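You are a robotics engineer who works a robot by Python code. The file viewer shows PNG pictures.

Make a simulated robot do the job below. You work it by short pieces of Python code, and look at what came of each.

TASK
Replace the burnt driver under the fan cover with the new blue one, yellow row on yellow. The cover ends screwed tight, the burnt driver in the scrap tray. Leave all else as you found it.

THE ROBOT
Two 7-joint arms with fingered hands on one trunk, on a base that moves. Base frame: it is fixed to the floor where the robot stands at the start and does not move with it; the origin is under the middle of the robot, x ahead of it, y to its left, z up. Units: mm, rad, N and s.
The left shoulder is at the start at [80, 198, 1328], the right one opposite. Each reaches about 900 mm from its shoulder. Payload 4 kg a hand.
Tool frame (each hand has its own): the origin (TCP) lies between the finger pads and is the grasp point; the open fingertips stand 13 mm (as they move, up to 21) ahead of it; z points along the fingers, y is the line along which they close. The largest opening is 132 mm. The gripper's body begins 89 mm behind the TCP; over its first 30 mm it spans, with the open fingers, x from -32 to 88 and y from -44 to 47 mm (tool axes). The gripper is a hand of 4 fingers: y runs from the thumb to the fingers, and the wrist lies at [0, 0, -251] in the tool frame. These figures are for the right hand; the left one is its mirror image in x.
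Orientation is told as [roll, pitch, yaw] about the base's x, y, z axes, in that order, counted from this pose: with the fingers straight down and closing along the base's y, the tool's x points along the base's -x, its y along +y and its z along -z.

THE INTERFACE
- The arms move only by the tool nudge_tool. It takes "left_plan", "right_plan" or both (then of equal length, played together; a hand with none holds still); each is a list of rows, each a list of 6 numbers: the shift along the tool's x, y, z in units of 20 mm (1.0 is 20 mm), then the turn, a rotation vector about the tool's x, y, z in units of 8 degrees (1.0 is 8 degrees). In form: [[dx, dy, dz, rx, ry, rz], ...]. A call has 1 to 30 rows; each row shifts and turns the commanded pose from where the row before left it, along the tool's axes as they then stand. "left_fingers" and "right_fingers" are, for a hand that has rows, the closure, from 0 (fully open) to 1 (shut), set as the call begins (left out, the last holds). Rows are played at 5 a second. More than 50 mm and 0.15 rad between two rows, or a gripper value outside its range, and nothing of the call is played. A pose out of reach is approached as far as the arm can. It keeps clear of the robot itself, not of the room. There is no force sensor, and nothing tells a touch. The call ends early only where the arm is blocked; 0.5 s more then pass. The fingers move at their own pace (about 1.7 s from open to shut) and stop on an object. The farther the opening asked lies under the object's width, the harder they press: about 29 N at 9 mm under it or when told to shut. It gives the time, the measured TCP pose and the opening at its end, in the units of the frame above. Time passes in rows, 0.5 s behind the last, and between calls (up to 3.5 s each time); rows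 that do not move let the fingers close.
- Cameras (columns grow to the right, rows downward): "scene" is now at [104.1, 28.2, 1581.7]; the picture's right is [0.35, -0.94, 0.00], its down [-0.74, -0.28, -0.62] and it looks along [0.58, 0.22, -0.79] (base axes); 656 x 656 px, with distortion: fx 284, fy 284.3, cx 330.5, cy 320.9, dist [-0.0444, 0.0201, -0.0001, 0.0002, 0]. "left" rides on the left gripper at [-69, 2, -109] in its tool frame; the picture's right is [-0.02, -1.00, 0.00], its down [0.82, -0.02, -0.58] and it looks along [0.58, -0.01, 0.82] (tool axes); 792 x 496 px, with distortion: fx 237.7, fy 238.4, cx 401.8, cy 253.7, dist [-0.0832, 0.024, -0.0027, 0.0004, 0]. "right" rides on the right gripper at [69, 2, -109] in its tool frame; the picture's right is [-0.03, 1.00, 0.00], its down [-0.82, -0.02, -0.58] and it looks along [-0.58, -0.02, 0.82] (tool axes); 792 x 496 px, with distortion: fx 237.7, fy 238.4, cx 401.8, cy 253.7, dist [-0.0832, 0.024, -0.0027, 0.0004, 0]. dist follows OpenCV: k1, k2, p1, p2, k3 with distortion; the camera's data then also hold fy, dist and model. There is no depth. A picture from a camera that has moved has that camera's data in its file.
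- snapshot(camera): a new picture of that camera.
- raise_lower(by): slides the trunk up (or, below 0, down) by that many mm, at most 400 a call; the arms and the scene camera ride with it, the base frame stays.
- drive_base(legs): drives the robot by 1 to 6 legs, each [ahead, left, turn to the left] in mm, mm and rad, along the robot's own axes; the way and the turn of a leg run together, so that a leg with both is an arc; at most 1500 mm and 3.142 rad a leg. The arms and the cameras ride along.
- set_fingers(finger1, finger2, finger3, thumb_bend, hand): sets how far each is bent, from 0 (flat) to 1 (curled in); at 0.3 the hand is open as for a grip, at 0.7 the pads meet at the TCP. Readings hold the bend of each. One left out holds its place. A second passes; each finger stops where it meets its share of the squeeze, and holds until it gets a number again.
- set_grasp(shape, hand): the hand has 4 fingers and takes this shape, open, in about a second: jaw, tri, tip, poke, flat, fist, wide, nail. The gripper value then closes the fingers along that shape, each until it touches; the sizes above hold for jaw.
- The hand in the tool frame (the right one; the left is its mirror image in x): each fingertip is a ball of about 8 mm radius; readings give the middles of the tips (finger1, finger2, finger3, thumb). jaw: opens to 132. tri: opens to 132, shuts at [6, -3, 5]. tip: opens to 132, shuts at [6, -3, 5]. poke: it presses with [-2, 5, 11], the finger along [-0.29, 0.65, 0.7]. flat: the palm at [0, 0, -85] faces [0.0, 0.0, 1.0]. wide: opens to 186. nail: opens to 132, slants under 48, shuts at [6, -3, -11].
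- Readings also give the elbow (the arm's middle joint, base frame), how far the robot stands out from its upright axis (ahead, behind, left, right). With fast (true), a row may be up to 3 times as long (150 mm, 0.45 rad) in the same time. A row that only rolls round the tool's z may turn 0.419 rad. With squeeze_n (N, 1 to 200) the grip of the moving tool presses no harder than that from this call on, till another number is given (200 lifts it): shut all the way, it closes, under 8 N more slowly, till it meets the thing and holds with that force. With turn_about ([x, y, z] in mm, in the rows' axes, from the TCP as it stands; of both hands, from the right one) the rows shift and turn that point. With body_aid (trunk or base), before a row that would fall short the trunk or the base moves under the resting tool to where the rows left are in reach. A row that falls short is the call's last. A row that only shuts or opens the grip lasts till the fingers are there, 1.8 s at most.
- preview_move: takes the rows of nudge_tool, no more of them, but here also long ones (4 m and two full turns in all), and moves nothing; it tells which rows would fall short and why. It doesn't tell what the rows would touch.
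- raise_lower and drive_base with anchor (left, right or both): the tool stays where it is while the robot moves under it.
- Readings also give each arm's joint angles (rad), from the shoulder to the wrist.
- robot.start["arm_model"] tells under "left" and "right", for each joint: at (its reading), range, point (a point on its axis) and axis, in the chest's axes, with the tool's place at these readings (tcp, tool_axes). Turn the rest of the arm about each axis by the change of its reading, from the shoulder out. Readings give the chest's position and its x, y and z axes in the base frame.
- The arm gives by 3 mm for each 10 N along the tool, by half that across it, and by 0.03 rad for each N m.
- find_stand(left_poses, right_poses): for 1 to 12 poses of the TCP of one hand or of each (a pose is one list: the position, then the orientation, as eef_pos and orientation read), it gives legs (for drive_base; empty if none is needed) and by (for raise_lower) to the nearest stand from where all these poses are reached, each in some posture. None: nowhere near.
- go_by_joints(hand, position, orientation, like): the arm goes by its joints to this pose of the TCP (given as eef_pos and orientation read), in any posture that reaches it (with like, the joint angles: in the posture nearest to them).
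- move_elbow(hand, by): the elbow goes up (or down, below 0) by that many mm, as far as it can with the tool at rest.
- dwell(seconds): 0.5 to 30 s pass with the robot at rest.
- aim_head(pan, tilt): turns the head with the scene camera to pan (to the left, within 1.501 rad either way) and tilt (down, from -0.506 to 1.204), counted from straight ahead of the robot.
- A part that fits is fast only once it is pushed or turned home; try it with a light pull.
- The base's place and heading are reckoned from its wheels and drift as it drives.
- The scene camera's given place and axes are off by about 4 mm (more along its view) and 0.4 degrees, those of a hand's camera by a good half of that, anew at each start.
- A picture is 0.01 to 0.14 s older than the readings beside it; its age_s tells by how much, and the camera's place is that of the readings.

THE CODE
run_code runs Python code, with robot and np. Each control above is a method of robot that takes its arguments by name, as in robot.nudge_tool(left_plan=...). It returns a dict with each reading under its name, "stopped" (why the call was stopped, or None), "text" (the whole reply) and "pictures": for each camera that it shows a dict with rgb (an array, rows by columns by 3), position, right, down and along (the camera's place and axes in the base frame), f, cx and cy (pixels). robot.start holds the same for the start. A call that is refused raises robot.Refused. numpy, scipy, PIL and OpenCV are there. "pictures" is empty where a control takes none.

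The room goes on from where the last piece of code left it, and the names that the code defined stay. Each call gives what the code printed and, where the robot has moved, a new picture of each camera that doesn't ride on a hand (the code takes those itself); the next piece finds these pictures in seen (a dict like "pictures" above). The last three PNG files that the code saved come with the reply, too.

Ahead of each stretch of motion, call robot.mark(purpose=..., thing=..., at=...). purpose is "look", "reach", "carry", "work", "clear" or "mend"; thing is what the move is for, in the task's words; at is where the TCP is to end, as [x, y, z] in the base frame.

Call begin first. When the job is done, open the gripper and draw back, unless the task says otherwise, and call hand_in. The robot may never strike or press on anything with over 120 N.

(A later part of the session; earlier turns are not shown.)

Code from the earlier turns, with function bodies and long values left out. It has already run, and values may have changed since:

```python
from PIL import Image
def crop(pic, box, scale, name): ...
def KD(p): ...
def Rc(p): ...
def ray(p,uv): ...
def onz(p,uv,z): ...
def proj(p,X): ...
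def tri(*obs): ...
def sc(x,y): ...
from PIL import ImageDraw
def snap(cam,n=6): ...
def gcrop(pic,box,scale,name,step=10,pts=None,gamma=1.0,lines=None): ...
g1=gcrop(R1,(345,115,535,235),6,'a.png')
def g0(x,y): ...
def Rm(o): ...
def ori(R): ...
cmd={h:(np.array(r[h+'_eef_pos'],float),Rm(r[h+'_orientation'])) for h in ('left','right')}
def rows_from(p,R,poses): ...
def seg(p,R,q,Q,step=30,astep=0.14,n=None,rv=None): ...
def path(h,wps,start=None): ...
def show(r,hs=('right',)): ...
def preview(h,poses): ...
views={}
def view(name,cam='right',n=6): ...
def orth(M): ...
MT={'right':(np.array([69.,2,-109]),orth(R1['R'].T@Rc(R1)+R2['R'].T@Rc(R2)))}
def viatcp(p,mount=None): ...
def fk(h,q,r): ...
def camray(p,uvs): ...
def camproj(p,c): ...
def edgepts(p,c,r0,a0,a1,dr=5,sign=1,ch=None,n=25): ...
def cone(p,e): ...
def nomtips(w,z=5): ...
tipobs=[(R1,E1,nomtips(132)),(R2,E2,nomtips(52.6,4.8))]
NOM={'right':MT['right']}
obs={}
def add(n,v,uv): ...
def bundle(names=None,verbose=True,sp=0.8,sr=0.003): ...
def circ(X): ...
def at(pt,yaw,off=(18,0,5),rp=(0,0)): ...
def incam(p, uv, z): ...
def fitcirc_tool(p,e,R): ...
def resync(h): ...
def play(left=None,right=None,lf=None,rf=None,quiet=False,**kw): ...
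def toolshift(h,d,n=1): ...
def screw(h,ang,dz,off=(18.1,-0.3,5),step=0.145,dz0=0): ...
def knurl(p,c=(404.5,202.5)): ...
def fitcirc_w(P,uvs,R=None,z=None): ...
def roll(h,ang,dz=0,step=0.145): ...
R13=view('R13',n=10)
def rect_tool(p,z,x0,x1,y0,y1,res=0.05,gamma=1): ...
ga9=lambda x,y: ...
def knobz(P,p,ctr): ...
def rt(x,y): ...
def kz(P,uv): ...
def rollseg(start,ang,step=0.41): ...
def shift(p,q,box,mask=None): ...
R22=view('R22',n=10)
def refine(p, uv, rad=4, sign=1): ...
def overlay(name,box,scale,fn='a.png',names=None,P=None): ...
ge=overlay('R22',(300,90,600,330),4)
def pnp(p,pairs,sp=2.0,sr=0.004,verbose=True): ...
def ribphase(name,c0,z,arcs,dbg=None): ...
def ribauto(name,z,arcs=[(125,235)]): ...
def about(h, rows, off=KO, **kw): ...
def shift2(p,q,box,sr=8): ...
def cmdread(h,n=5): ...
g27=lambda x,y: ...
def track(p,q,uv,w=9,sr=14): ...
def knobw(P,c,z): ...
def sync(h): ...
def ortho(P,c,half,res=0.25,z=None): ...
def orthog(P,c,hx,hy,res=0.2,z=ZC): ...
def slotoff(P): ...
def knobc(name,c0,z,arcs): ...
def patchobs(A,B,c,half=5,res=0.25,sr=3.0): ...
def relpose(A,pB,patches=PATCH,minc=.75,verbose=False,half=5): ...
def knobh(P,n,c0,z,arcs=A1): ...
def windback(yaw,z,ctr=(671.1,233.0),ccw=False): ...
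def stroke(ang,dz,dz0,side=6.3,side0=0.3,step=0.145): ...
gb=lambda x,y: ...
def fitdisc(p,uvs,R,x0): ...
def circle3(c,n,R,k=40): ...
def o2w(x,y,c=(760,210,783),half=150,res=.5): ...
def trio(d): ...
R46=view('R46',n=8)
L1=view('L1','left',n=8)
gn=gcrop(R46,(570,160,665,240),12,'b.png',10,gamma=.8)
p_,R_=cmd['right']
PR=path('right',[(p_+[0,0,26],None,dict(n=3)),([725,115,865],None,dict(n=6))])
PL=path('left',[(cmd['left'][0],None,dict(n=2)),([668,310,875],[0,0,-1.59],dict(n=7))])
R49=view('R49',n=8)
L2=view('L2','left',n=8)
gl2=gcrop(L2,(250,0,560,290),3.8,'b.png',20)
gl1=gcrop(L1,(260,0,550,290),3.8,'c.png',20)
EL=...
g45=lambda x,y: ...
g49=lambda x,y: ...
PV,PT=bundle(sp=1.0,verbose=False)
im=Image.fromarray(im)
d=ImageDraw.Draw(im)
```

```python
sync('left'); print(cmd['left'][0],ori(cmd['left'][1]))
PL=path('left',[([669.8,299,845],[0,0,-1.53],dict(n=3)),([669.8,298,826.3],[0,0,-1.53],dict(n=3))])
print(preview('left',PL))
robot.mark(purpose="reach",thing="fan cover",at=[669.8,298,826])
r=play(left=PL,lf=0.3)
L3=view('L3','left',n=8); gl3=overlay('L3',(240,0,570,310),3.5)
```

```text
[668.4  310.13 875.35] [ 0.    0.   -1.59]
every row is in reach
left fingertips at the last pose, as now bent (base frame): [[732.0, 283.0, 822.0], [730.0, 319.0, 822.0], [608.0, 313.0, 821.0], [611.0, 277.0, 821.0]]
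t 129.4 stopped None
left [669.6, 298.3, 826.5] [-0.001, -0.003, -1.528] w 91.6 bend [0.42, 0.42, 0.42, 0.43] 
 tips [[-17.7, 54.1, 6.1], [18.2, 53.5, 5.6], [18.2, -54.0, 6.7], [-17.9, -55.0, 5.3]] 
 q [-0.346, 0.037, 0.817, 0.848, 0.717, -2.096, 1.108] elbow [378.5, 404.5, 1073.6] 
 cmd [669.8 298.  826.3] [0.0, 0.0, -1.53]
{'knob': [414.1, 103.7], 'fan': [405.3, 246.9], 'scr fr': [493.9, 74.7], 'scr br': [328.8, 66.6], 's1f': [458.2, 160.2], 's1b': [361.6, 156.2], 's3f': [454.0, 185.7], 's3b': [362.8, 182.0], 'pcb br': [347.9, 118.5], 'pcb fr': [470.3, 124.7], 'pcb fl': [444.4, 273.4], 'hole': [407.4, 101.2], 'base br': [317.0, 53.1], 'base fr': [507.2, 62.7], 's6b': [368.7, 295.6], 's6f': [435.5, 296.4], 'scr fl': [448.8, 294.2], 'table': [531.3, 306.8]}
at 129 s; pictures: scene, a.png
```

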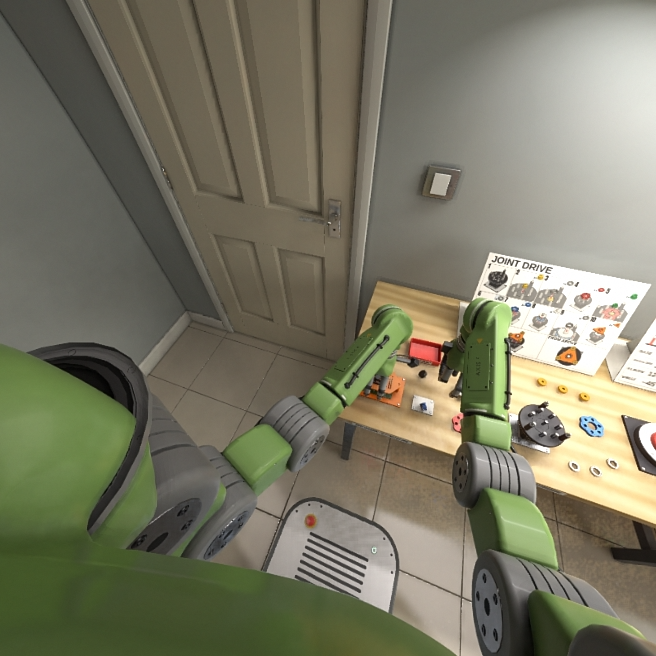

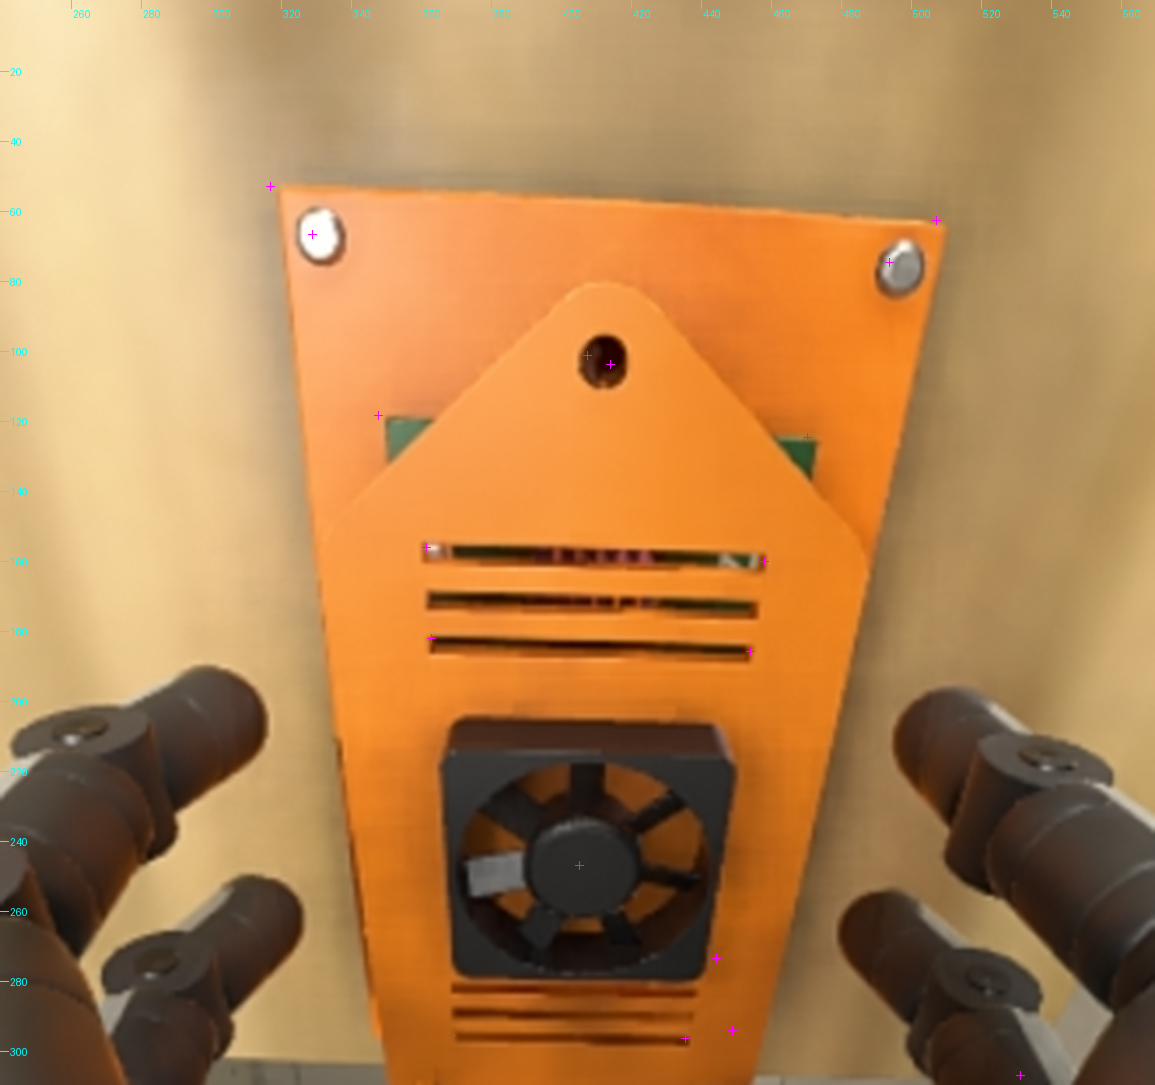

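```python
PL3=pnp(L3,[('scr br',gl3(320,236)),('scr fr',gl3(900,268)),('pcb br',gl3(386,418)),('pcb fr',gl3(818,440)),('base br',gl3(277,186)),('base fr',gl3(947,224))])
print(onz(PL3,gl3(603,361),822.1),onz(PL3,gl3(583,867),830.9))
r=play(left=toolshift('left',[0,-0.8,0.5]),quiet=True)
r=play(left=[cmd['left']]*3,lf=1.0,squeeze_n=12)
L4=view('L4','left',n=8); gl4=overlay('L4',(240,0,570,330),3.3)
```

```text
pnp tcp [670.81 298.07 825.49] [-0.0024, -0.0027, -1.5254] corr [ 1.21 -0.23 -1.01] res [0.27 0.58 0.08 0.59 0.49 0.1 ]
[672.57 233.2  822.1 ] [669.9  296.45 830.9 ]
t 131.9 stopped None
left [669.3, 298.6, 826.4] [-0.001, -0.003, -1.528] w 66.8 bend [0.5, 0.5, 0.5, 0.49] 
 tips [[-17.4, 39.1, 4.9], [18.6, 41.3, 4.5], [18.3, -42.0, 5.2], [-18.7, -41.7, 5.7]] 
 q [-0.346, 0.035, 0.817, 0.85, 0.716, -2.096, 1.107] elbow [378.5, 404.5, 1073.6] 
 cmd [669.   297.97 825.8 ] [0.0, 0.0, -1.53]
{'knob': [413.3, 102.7], 'fan': [404.8, 246.5], 'scr fr': [493.6, 73.9], 'scr br': [328.1, 65.8], 's1f': [457.7, 159.5], 's1b': [360.9, 155.5], 's3f': [453.5, 185.2], 's3b': [362.2, 181.4], 'pinF': [440.8, 313.0], 'pcb br': [347.3, 117.9], 'pcb fr': [469.9, 124.0], 'pcb fl': [444.1, 273.2], 'pinB': [360.2, 310.8], 'hole': [406.7, 100.3], 'base br': [316.3, 52.3], 'base fr': [506.9, 61.9], 's6b': [368.2, 295.4], 's6f': [435.2, 296.2], 'scr fl': [448.6, 294.0], 'table': [531.1, 306.7]}
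at 132 s; pictures: scene, a.png
```

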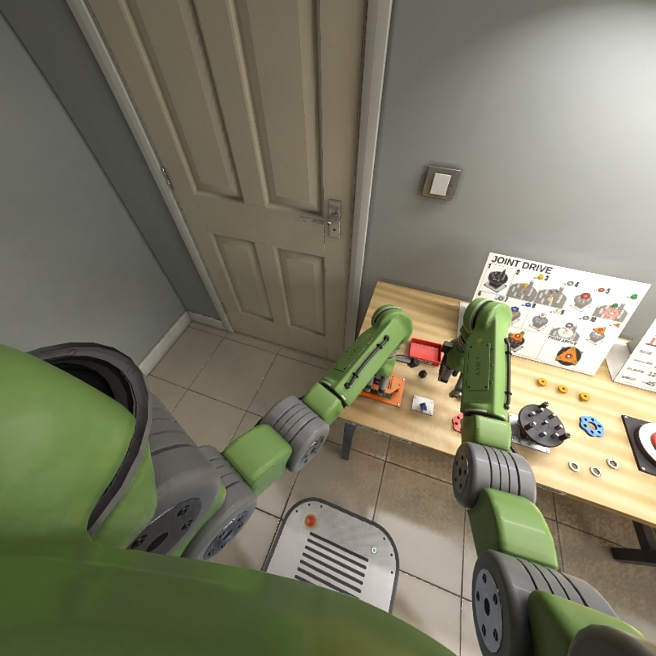

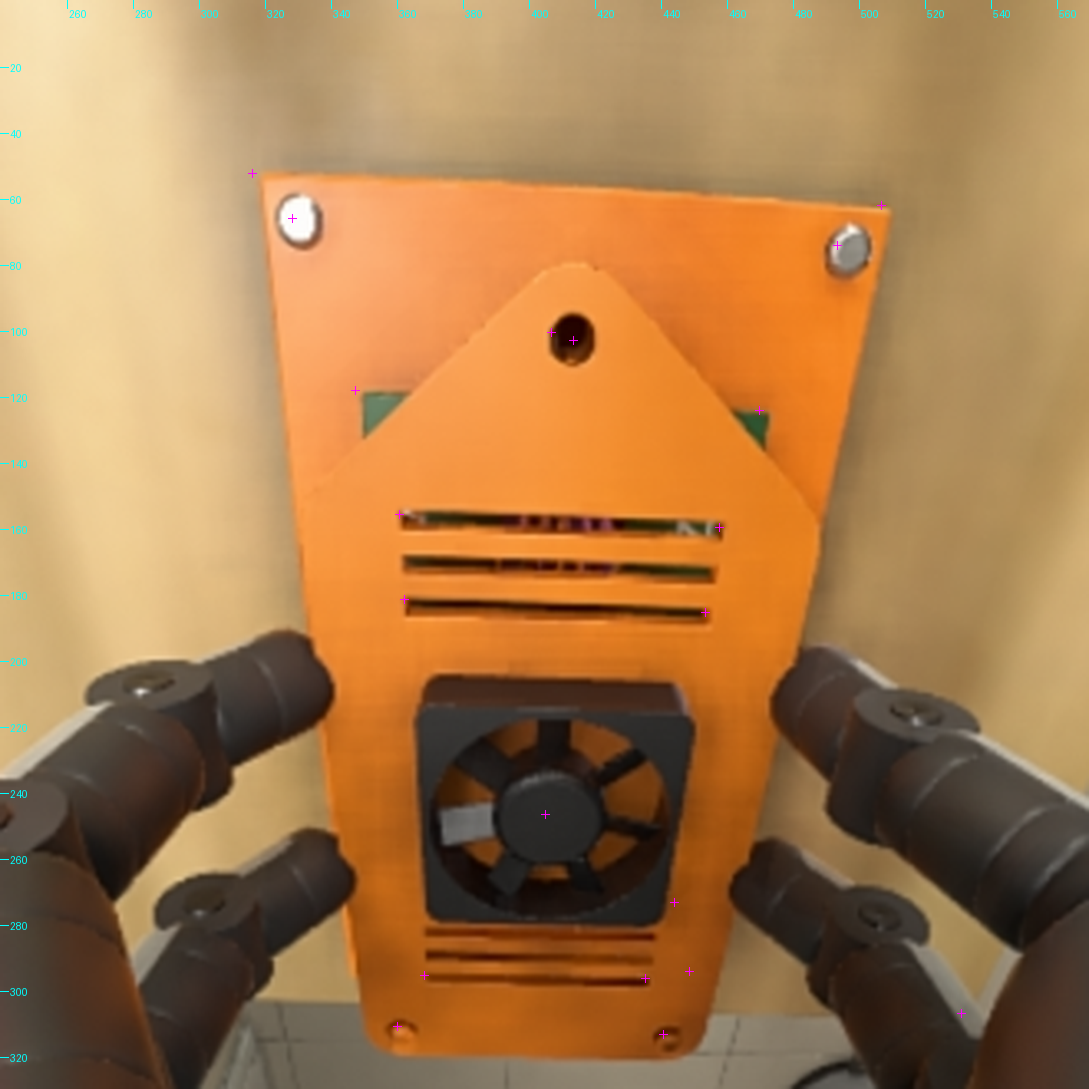

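```python
cover_cmd=cmd['left']; cover_cmdread=cmdread('left'); print(cover_cmdread)
robot.mark(purpose="carry",thing="fan cover",at=[669,298,836])
r=play(left=toolshift('left',[0,0,-10],n=4))
L5=view('L5','left',n=8); gl5=overlay('L5',(240,0,570,330),3.3)
for n,b in [('hole',(400,88,428,116)),('slots',(355,150,465,192)),('fan',(360,200,455,285)),('pinB',(352,304,370,322))]: print(n,shift2(L4,L5,b))
```

```text
[669.33 297.73 826.08]
t 133.0 stopped None
left [669.0, 297.4, 835.3] [0.001, -0.003, -1.528] w 66.8 bend [0.5, 0.5, 0.5, 0.49] 
 tips [[-17.4, 39.1, 4.9], [18.6, 41.3, 4.5], [18.3, -42.0, 5.2], [-18.7, -41.7, 5.7]] 
 q [-0.346, 0.021, 0.848, 0.853, 0.735, -2.128, 1.126] elbow [378.1, 402.2, 1080.4] 
 cmd [669.   297.97 835.8 ] [0.0, 0.0, -1.53]
{'knob': [411.5, 105.3], 'fan': [404.1, 239.4], 'scr fr': [487.5, 77.5], 'scr br': [332.4, 70.0], 's1f': [453.2, 157.6], 's1b': [363.2, 153.8], 's3f': [449.5, 181.6], 's3b': [364.2, 178.1], 'pinF': [438.7, 304.8], 'pcb br': [350.1, 118.7], 'pcb fr': [465.6, 124.5], 'pcb fl': [442.1, 267.4], 'pinB': [361.7, 302.5], 'hole': [405.6, 102.8], 'base br': [321.4, 57.4], 'base fr': [499.9, 66.3], 's6b': [369.4, 287.3], 's6f': [433.2, 288.2], 'scr fl': [446.6, 288.0], 'table': [526.9, 301.1]}
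hole [-0.   -0.08]
slots [0.01 0.  ]
fan [ 0.01 -0.01]
pinB [-1.09  2.88]
at 133 s; pictures: scene, a.png
```

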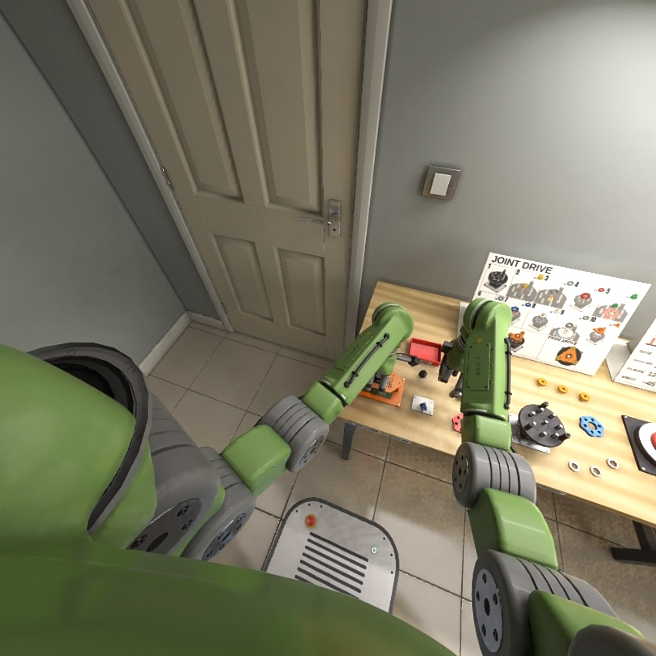

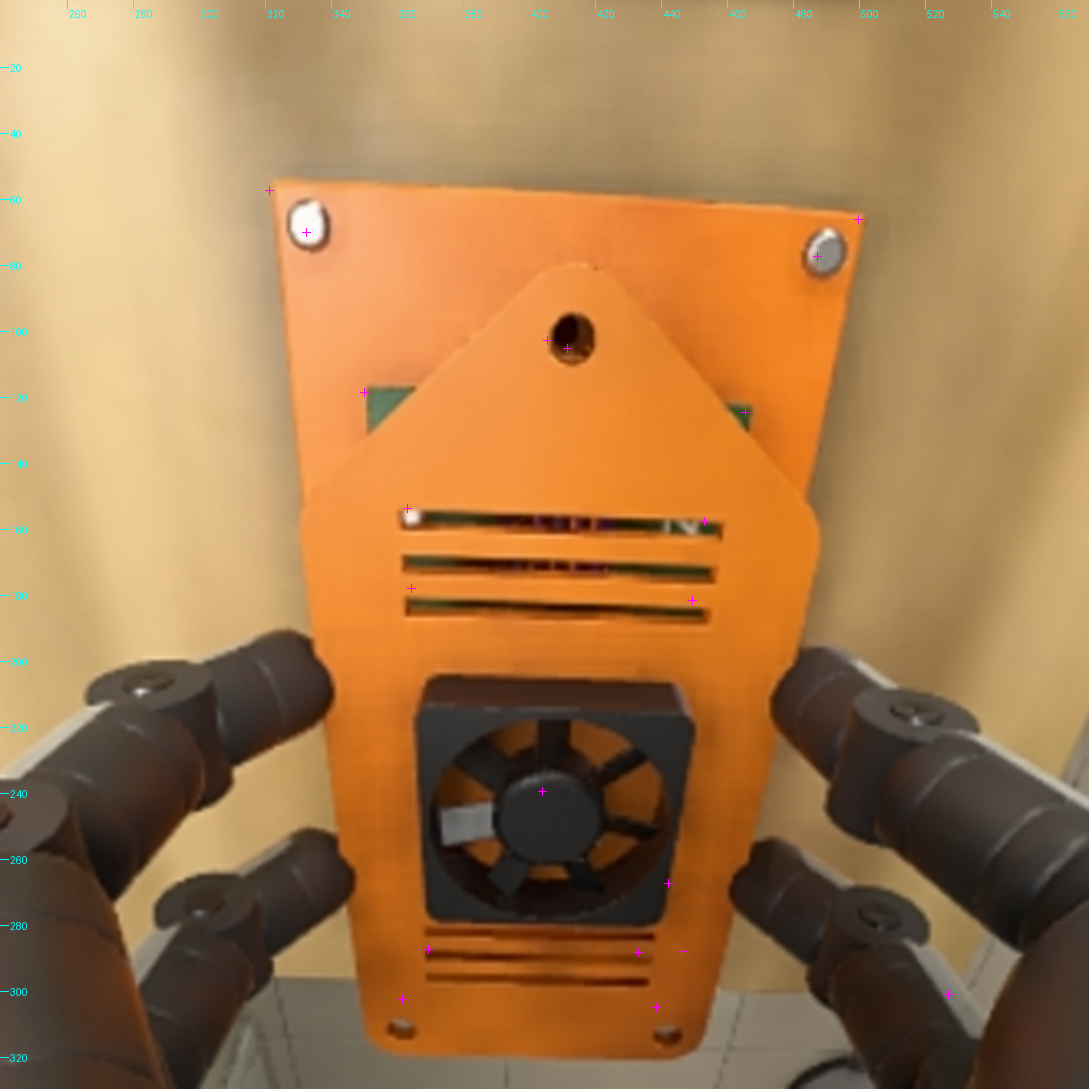

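```python
sync('right')
PL=path('left',[([669,303,862],None,dict(n=2)),([660,380,885],None,dict(n=4)),([635,490,890],None,dict(n=5)),([630,510,890],None,dict(n=2))])
PR=path('right',[(cmd['right'][0],None,dict(n=4)),([676,232,868],[0,0,1.571],dict(n=9))])
print(preview('left',PL),preview('right',PR))
robot.mark(purpose="carry",thing="fan cover",at=[630,510,890])
r=play(left=PL,right=PR,rf=0.5)
R50=view('R50',n=10); L6=view('L6','left',n=4)
for n,b in [('hole',(400,88,428,116)),('fan',(360,200,455,285))]: print(n,shift2(L4,L6,b))
gcrop(R50,(0,0,792,496),1.5,'a.png',50); g50=gcrop(R50,(325,160,495,330),6.5,'b.png',10,gamma=.8)
```

```text
every row is in reach
left fingertips at the last pose, as now bent (base frame): [[670.0, 494.0, 885.0], [670.0, 530.0, 885.0], [587.0, 526.0, 885.0], [588.0, 490.0, 885.0]] right hand would fall short: row 12, 13 (row 12: the arm would meet the other arm; short by 7.0 mm and 0.0 rad; no clear posture reaches the last pose from here; it does with the base 100.0 mm ahead and 0.0 to the left; it does with the tool turned by [0.0, 0.262, 0.0] rad about the base axes; with body_aid the robot looks for a place from which the rows are in reach)
right fingertips at the last pose, as now bent (base frame): [[624.0, 215.0, 864.0], [671.0, 251.0, 871.0], [682.0, 251.0, 870.0], [690.0, 214.0, 864.0]]
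t 136.8 stopped None
left [628.7, 511.1, 890.0] [-0.001, -0.003, -1.528] w 66.7 bend [0.5, 0.5, 0.5, 0.49] 
 tips [[-17.4, 39.1, 4.9], [18.6, 41.3, 4.5], [18.3, -42.0, 5.2], [-18.7, -41.7, 5.7]] 
 q [0.14, -0.312, 1.15, 1.068, 0.946, -2.445, 0.853] elbow [330.1, 470.5, 1071.6] 
 cmd [630. 510. 890.] [0.0, 0.0, -1.53]
right [676.5, 232.2, 871.0] [0.002, -0.004, 1.572] w 65.8 bend [0.5, 0.5, 0.5, 0.5] 
 tips [[17.2, 40.7, 4.9], [-18.7, 41.1, 4.5], [-17.5, -40.9, 4.7], [19.1, -41.1, 4.6]] 
 q [-0.367, 0.152, 0.654, 1.068, 2.243, 2.389, -0.539] elbow [390.5, 122.1, 1066.1] 
 cmd [676. 232. 868.] [0.0, 0.0, 1.571]
hole [0.61 0.05]
fan [-0.26 -0.11]
at 137 s; pictures: scene, a.png, b.png
```

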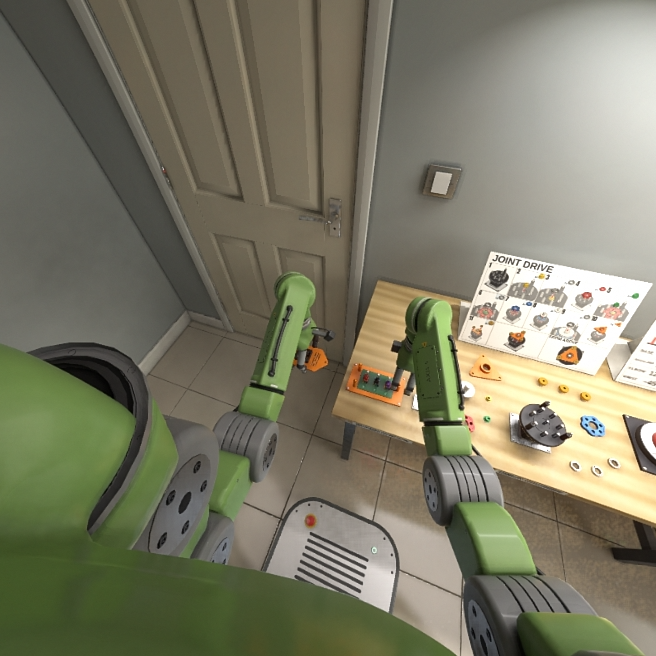

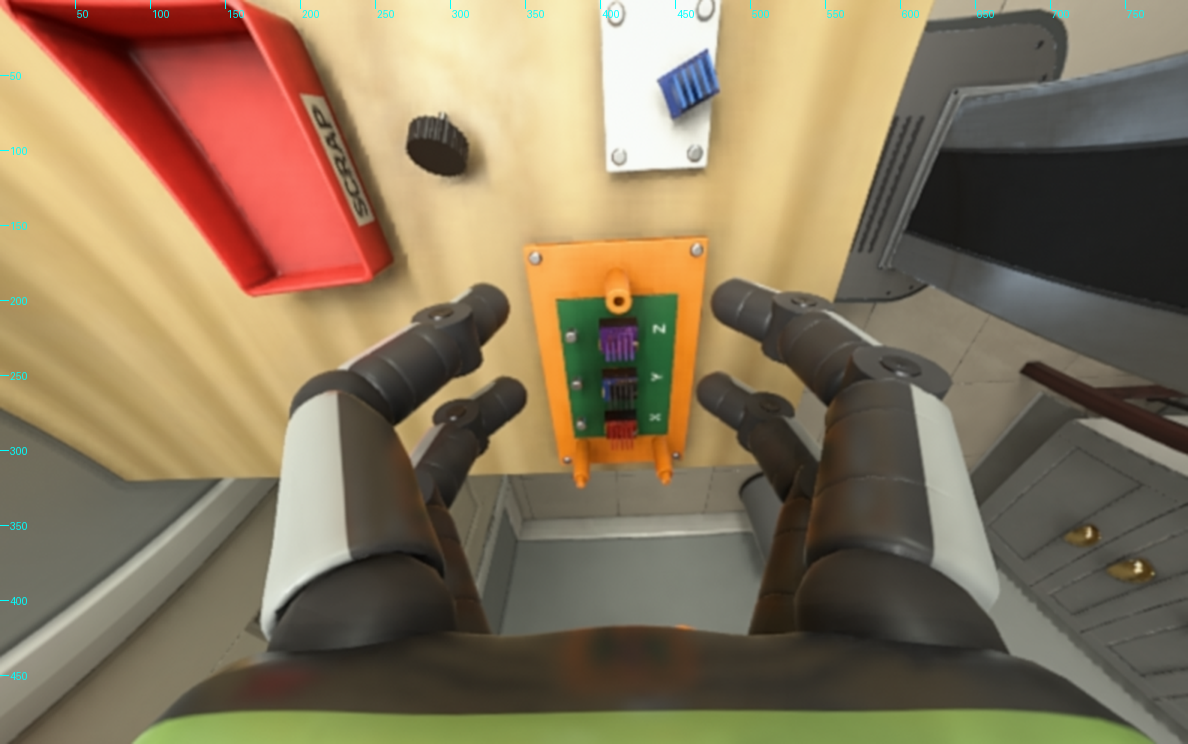

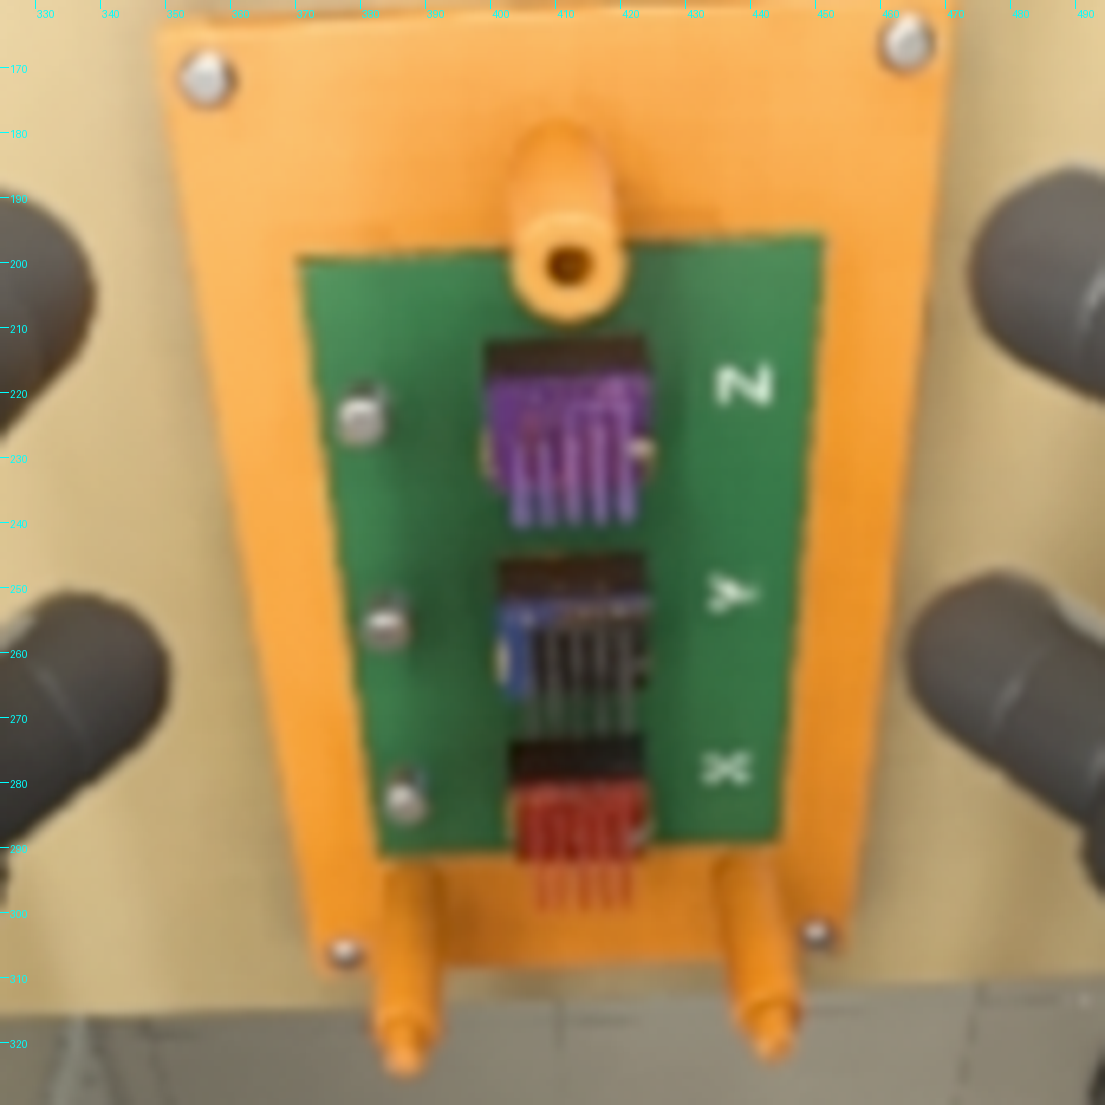

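```python
g50n=gcrop(R50,(395,0,495,120),8,'a.png',10,gamma=.8)
g22n=gcrop(R22,(505,125,580,190),13,'b.png',10,gamma=.8)
g13n=gcrop(R13,(240,160,305,222),15,'c.png',10,gamma=.8)
```

```text
at 137 s; pictures: a.png, b.png, c.png
```

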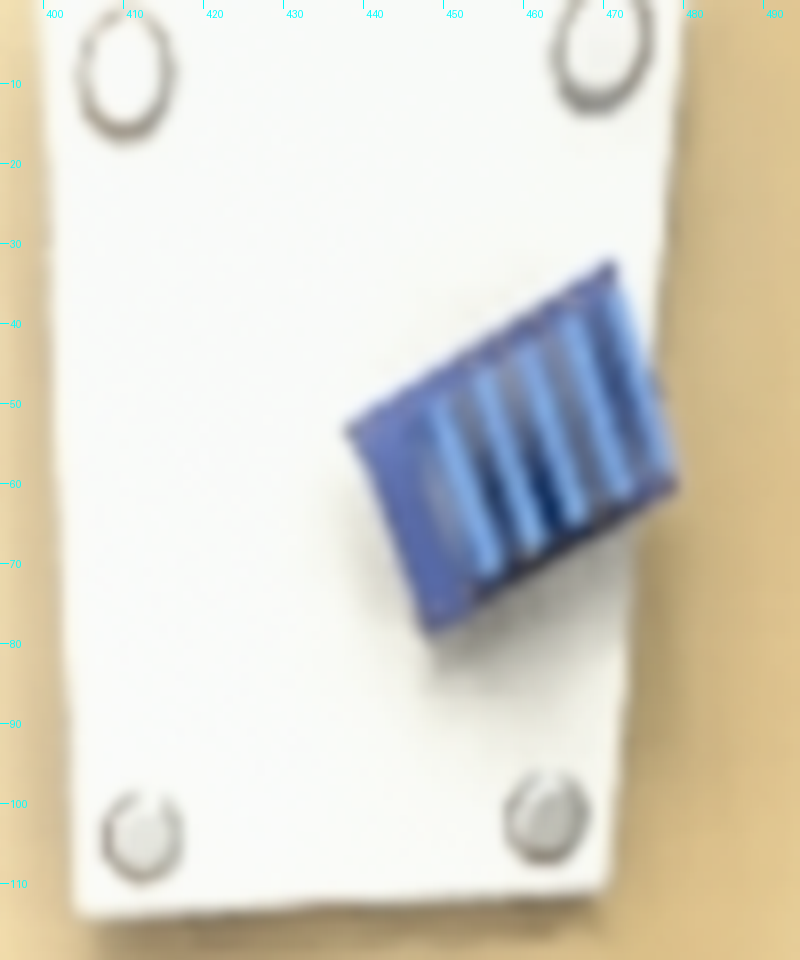

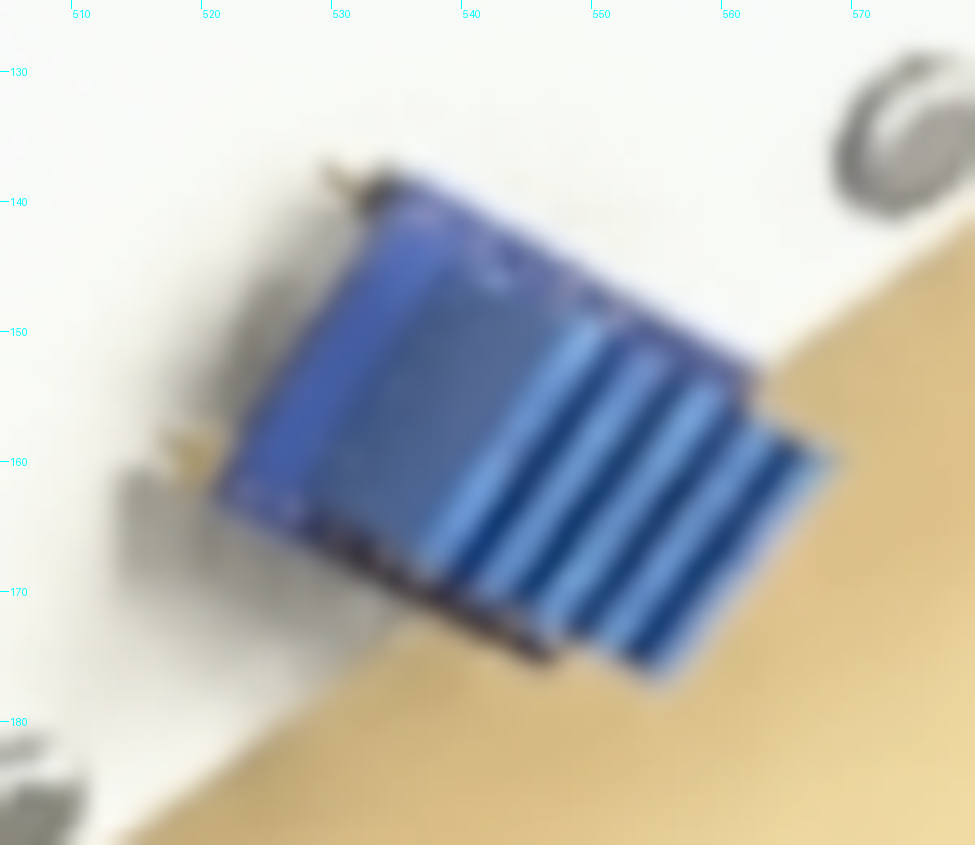

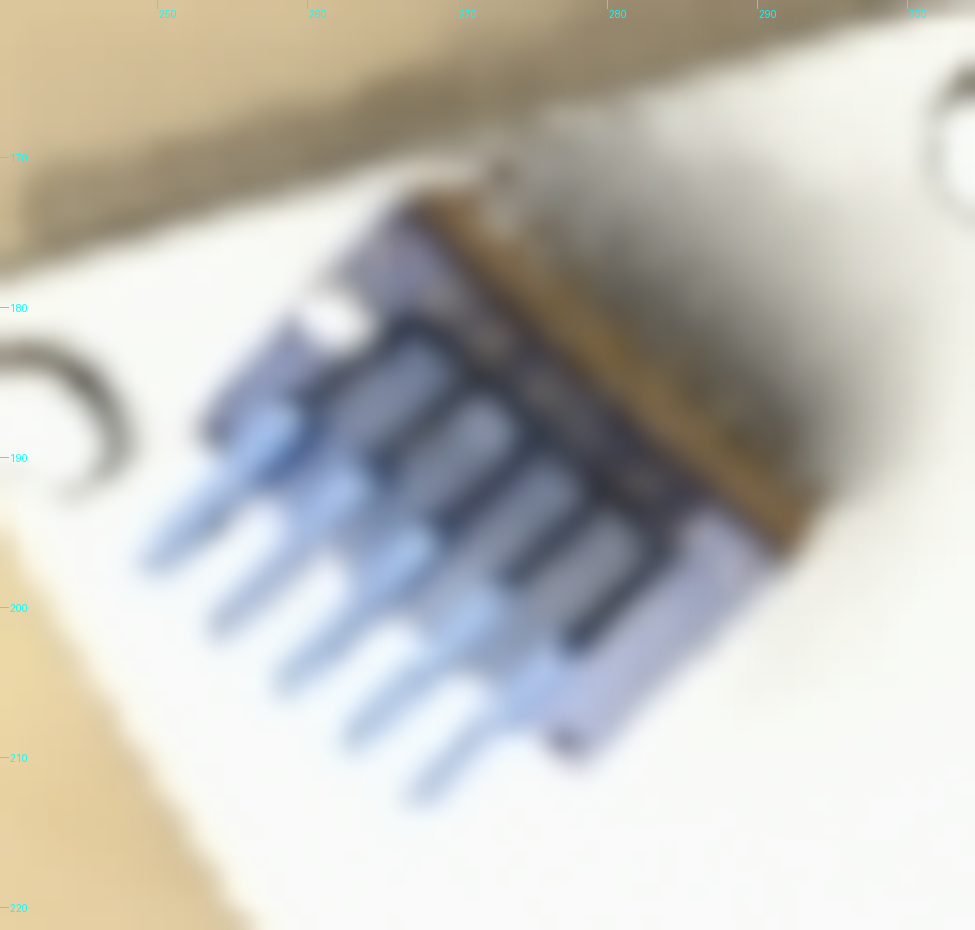

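```python
g46=lambda x,y:((x+.5)/1.5-.5,(y+.5)/1.5-.5)
gz=gcrop(R46,(520,115,670,260),7,'a.png',10,gamma=.9)
# b/f: back/front end, k/y: black/yellow side
for n,b in [('n pin bk',(183,378)),('n pin by',(203,603)),('n pin fk',(595,201)),('n pcb bk',(288,442)),('n pcb fk',(812,240)),('n pcb by',(305,725)),('n hs bk',(572,570)),('n hs fk',(968,428)),('n hs by',(566,790)),('n hs fy',(937,655))]: add(n,'R46',gn(*b))
for n,b in [('n pcb bk',(343,428)),('n pcb fk',(615,255)),('n pcb by',(427,642)),('n pcb fy',(682,488)),('n hs bk',(428,403)),('n hs by',(480,580)),('pad s bl',(142,836)),('pad s fl',(547,818)),('pad bl',(73,919)),('pad fl',(612,890)),('pad s br',(125,75))]: add(n,'R50',g50n(*b))
for n,b in [('n pin bk',(325,163)),('n pcb bk',(402,185)),('n pcb fk',(770,372)),('n pcb by',(222,500)),('n pcb fy',(548,668)),('n hs bk',(580,310)),('n hs by',(410,560)),('n hs fk',(848,455)),('n hs fy',(668,695))]: add(n,'R22',g22n(*b))
for n,b in [('scr br',ge(296,200)),('scr fr',ge(626,555)),('pad s bl',ge(714,227)),('pad s fl',ge(825,387)),('pad bl',ge(657,222)),('pad fr',ge(1149,182)),('pcb br',ge(234,346)),('pad s fr',ge(1102,181))]: add(n,'R22',b)
for n,b in [('n pcb fy',(397,205)),('n pcb fk',(190,432)),('n pcb bk',(575,772)),('n pcb by',(782,565)),('n hs fk',(128,572)),('n hs bk',(420,818))]: add(n,'R13',g13n(*b))
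for n,b in [('scr br',(207,79)),('scr fr',(906,43)),('pcb br',(296,258)),('pcb fr',(827,234)),('pcb fl',(779,840)),('pcb bl',(379,857)),('scr bl',(345,952)),('scr fl',(817,934)),('post',(569,265))]: add(n,'R50',g50(*b))
```

```text
at 137 s; pictures: a.png
```

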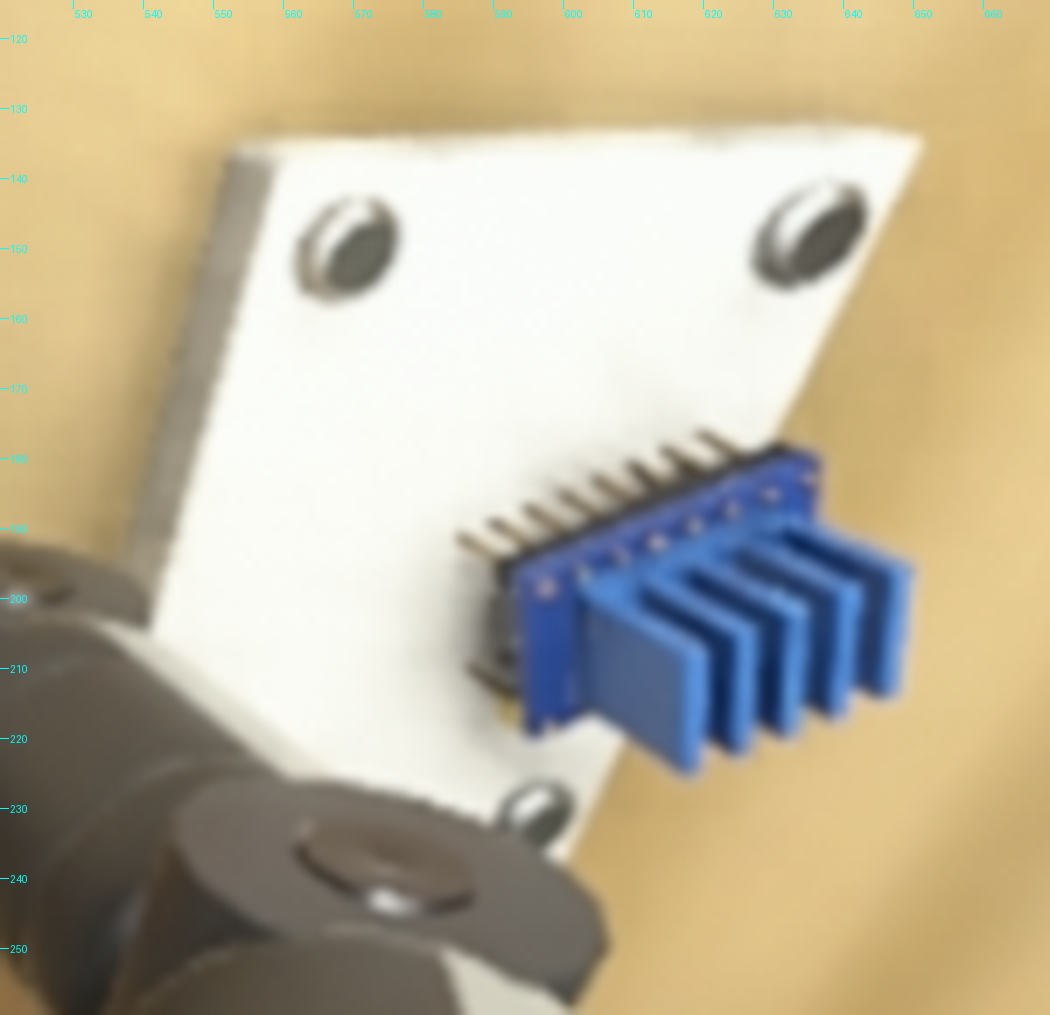

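```python
for n,b in [('pad br',(280,152)),('pad fr',(926,138)),('pad s br',(347,249)),('pad s fr',(811,235)),('pad s fl',(537,816))]: add(n,'R46',gz(*b))
obs['pad br'].pop('R49',None)
PV,PT=bundle(sp=1.0,verbose=False)
for n in PT:
    if n.startswith(('n ','pad','pcb','scr')): print(n,PT[n],{v:round(float(np.linalg.norm(proj(PV[v],PT[n])[0]-uv)),1) for v,uv in obs[n].items() if v in ('R46','R50','R22','R13')})
print(MT['right'][0],[(v,PV[v]['tcp']-views[v]['tcp']) for v in ('R46','R50','R22')])
print('post',onz(PV['R50'],obs['post']['R50'],819.1))
im=Image.fromarray(ortho(PV['R50'],[669,297,787.3],70,0.125)); d=ImageDraw.Draw(im)
for k in range(-60,61,10):
    x=(70+k)/.125; d.text((x,0),str(297-k),fill=(0,255,255)); d.line([(x,10),(x,20)],fill=(0,255,255)); d.text((0,x),str(669-k),fill=(0,255,255)); d.line([(20,x),(30,x)],fill=(0,255,255))
im.save('a.png')
```

```text
scr fr [629.38 218.57 786.33] {'R13': 0.3, 'R22': 0.3, 'R50': 0.2}
scr br [713.19 220.93 786.6 ] {'R22': 0.1, 'R50': 0.1}
pad fl [629.39 180.66 787.62] {'R13': 0.1, 'R50': 0.6}
pad bl [675.12 181.94 787.91] {'R50': 0.5, 'R22': 0.3}
pad br [676.77 122.51 787.5 ] {'R13': 0.6, 'R46': 0.2}
pad fr [631.38 121.56 788.57] {'R13': 0.8, 'R22': 0.4, 'R46': 0.3}
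pad s fl [635.52 175.12 789.29] {'R13': 0.1, 'R50': 0.1, 'R22': 0.4, 'R46': 0.5}
pad s bl [669.39 176.03 788.67] {'R50': 0.2, 'R22': 0.3}
pcb br [704.43 243.94 787.43] {'R22': 0.2, 'R50': 0.3}
pcb fr [636.86 242.42 787.21] {'R13': 0.3, 'R50': 0.2}
pcb fl [634.31 348.14 786.9 ] {'R13': 0.2, 'R50': 0.1}
scr bl [709.49 374.43 785.87] {'R50': 0.2}
scr fl [625.2  373.02 785.19] {'R50': 0.0}
n pin bk [653.83 149.56 789.41] {'R46': 0.0, 'R22': 0.0}
n pcb bk [654.8  149.37 797.97] {'R46': 0.5, 'R50': 0.7, 'R22': 0.7, 'R13': 1.2}
n pcb fk [636.72 140.16 798.88] {'R46': 0.1, 'R50': 0.2, 'R22': 0.1, 'R13': 0.1}
n pcb by [648.02 162.47 798.43] {'R46': 0.5, 'R50': 0.6, 'R22': 0.9, 'R13': 0.5}
n hs bk [651.11 149.45 810.21] {'R46': 0.2, 'R50': 0.2, 'R22': 0.3, 'R13': 0.4}
n hs fk [638.83 143.4  811.03] {'R46': 0.3, 'R22': 0.4, 'R13': 0.1}
n hs by [646.53 159.38 810.48] {'R46': 0.2, 'R50': 0.2, 'R22': 0.1}
n hs fy [633.94 153.19 810.86] {'R46': 0.3, 'R22': 0.4}
n pcb fy [630.12 153.35 798.35] {'R50': 0.5, 'R22': 0.2, 'R13': 0.3}
pad s br [670.78 128.37 789.47] {'R50': 0.2, 'R46': 0.2}
pad s fr [636.99 127.52 789.69] {'R22': 0.1, 'R46': 0.1}
[  64.63   -1.34 -103.65] [('R46', array([ 0.28, -0.03,  0.45])), ('R50', array([-0.97,  0.04, -0.69])), ('R22', array([ 0.94,  0.7 , -0.3 ]))]
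post [670.91 232.23 819.1 ]
at 137 s; pictures: a.png
```

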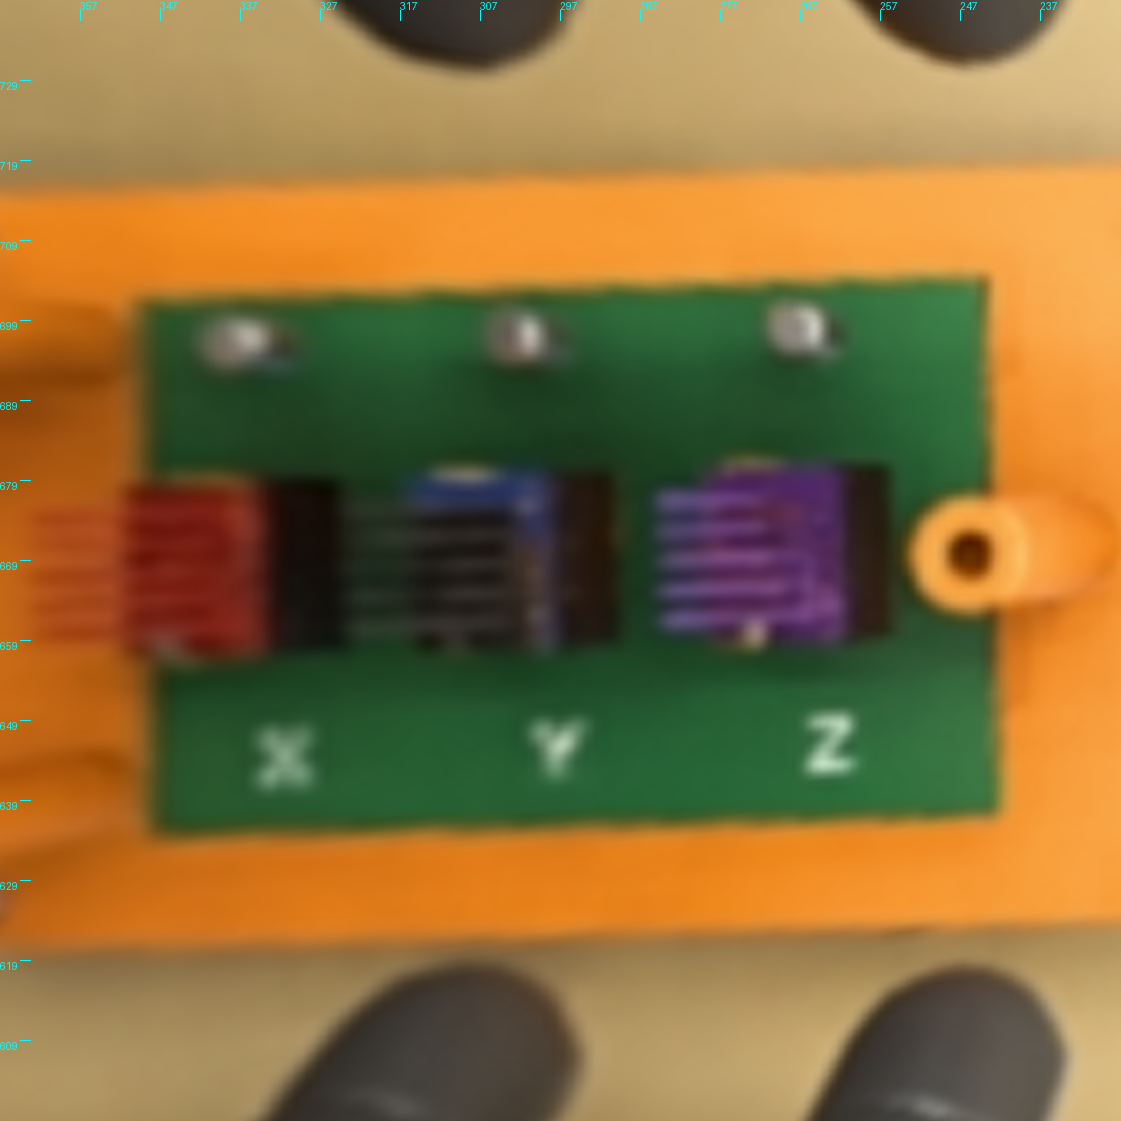

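```python
sync('right'); print(cmd['right'][0])
PO=np.array([-18,0,5.])
YB=np.radians(91.35)
q,Q=at([669.4,297.5,809],YB,off=PO)
PR=path('right',[(q+[1,-8,28],Q,dict(n=4)),(q+[0,0,10],Q,dict(n=2)),(q+[0,0,1],Q,dict(n=2))])
print(preview('right',PR))
robot.mark(purpose="reach",thing="burnt driver",at=[float(x) for x in q])
r=play(right=PR,rf=0.56)
R51=view('R51',n=10); g51=overlay('R51',(310,120,510,340),5,names=['scr br','scr fr','pcb br','pcb fr','pcb fl','scr bl','scr fl'])
```

```text
[676.15 232.37 868.62]
every row is in reach
right fingertips at the last pose, as now bent (base frame): [[629.0, 261.0, 810.0], [628.0, 297.0, 811.0], [710.0, 299.0, 810.0], [711.0, 262.0, 810.0]]
t 138.9 stopped None
right [670.5, 279.9, 815.0] [0.001, -0.001, 1.593] w 58.5 bend [0.52, 0.53, 0.53, 0.52] 
 tips [[18.5, 36.8, 4.8], [-17.5, 37.1, 4.4], [-18.3, -37.5, 4.0], [19.8, -36.3, 5.9]] 
 q [-0.464, 0.258, 0.457, 0.995, 2.416, 2.115, -0.288] elbow [394.3, 141.4, 1059.8] 
 cmd [669.82 279.5  815.  ] [0.0, 0.0, 1.594]
{'pcb br': [342.5, 155.0], 'pcb fr': [470.4, 151.7], 'pcb fl': [451.7, 295.6], 'scr bl': [359.3, 317.0], 'scr fl': [458.3, 314.8]}
at 139 s; pictures: scene, a.png
```

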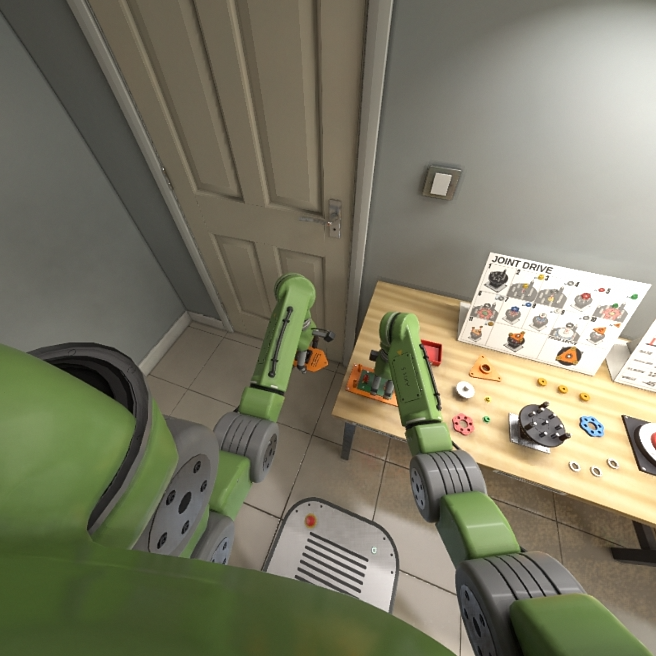

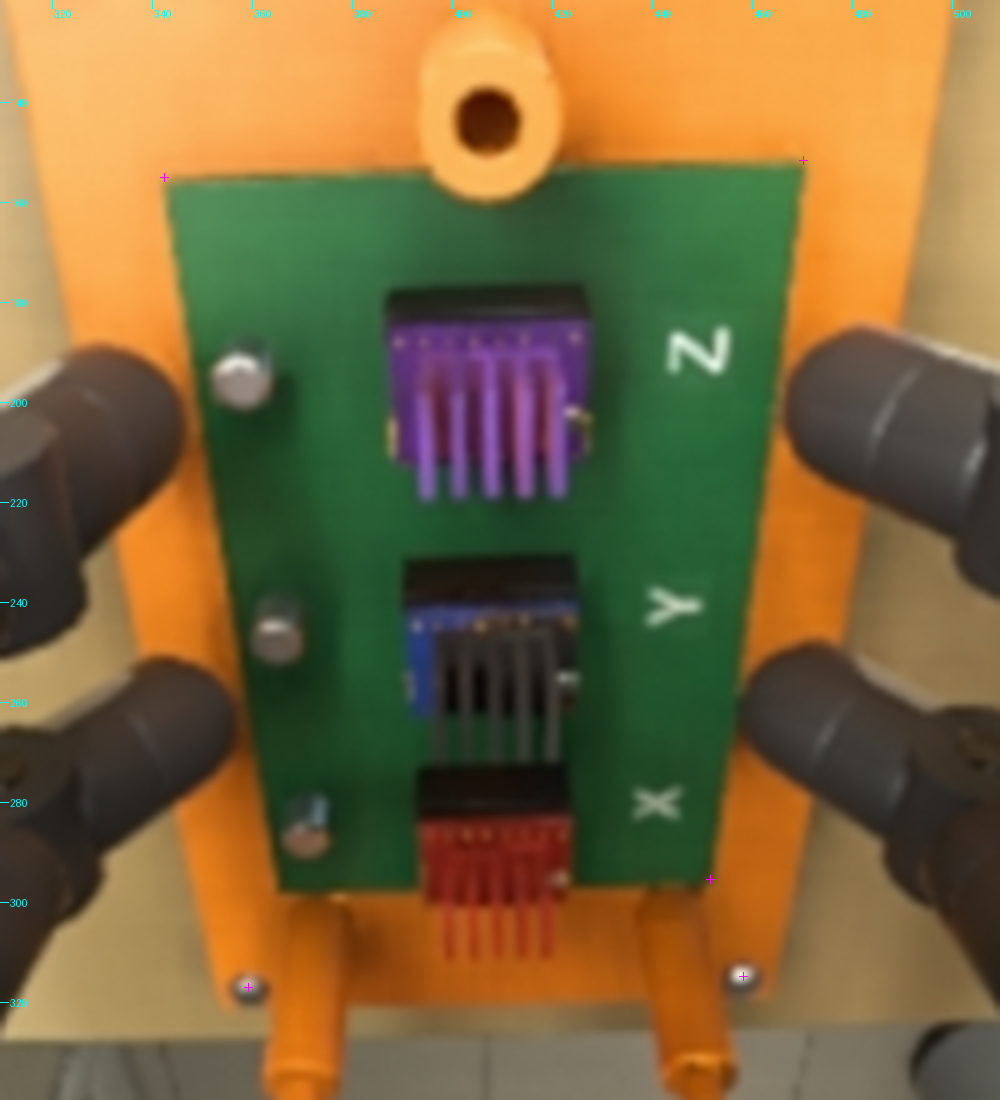

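```python
gw=gcrop(R51,(300,90,520,160),5,'b.png',10)
gq=gcrop(R51,(380,222,440,290),15,'a.png',10,gamma=.5)
```

```text
at 139 s; pictures: b.png, a.png
```

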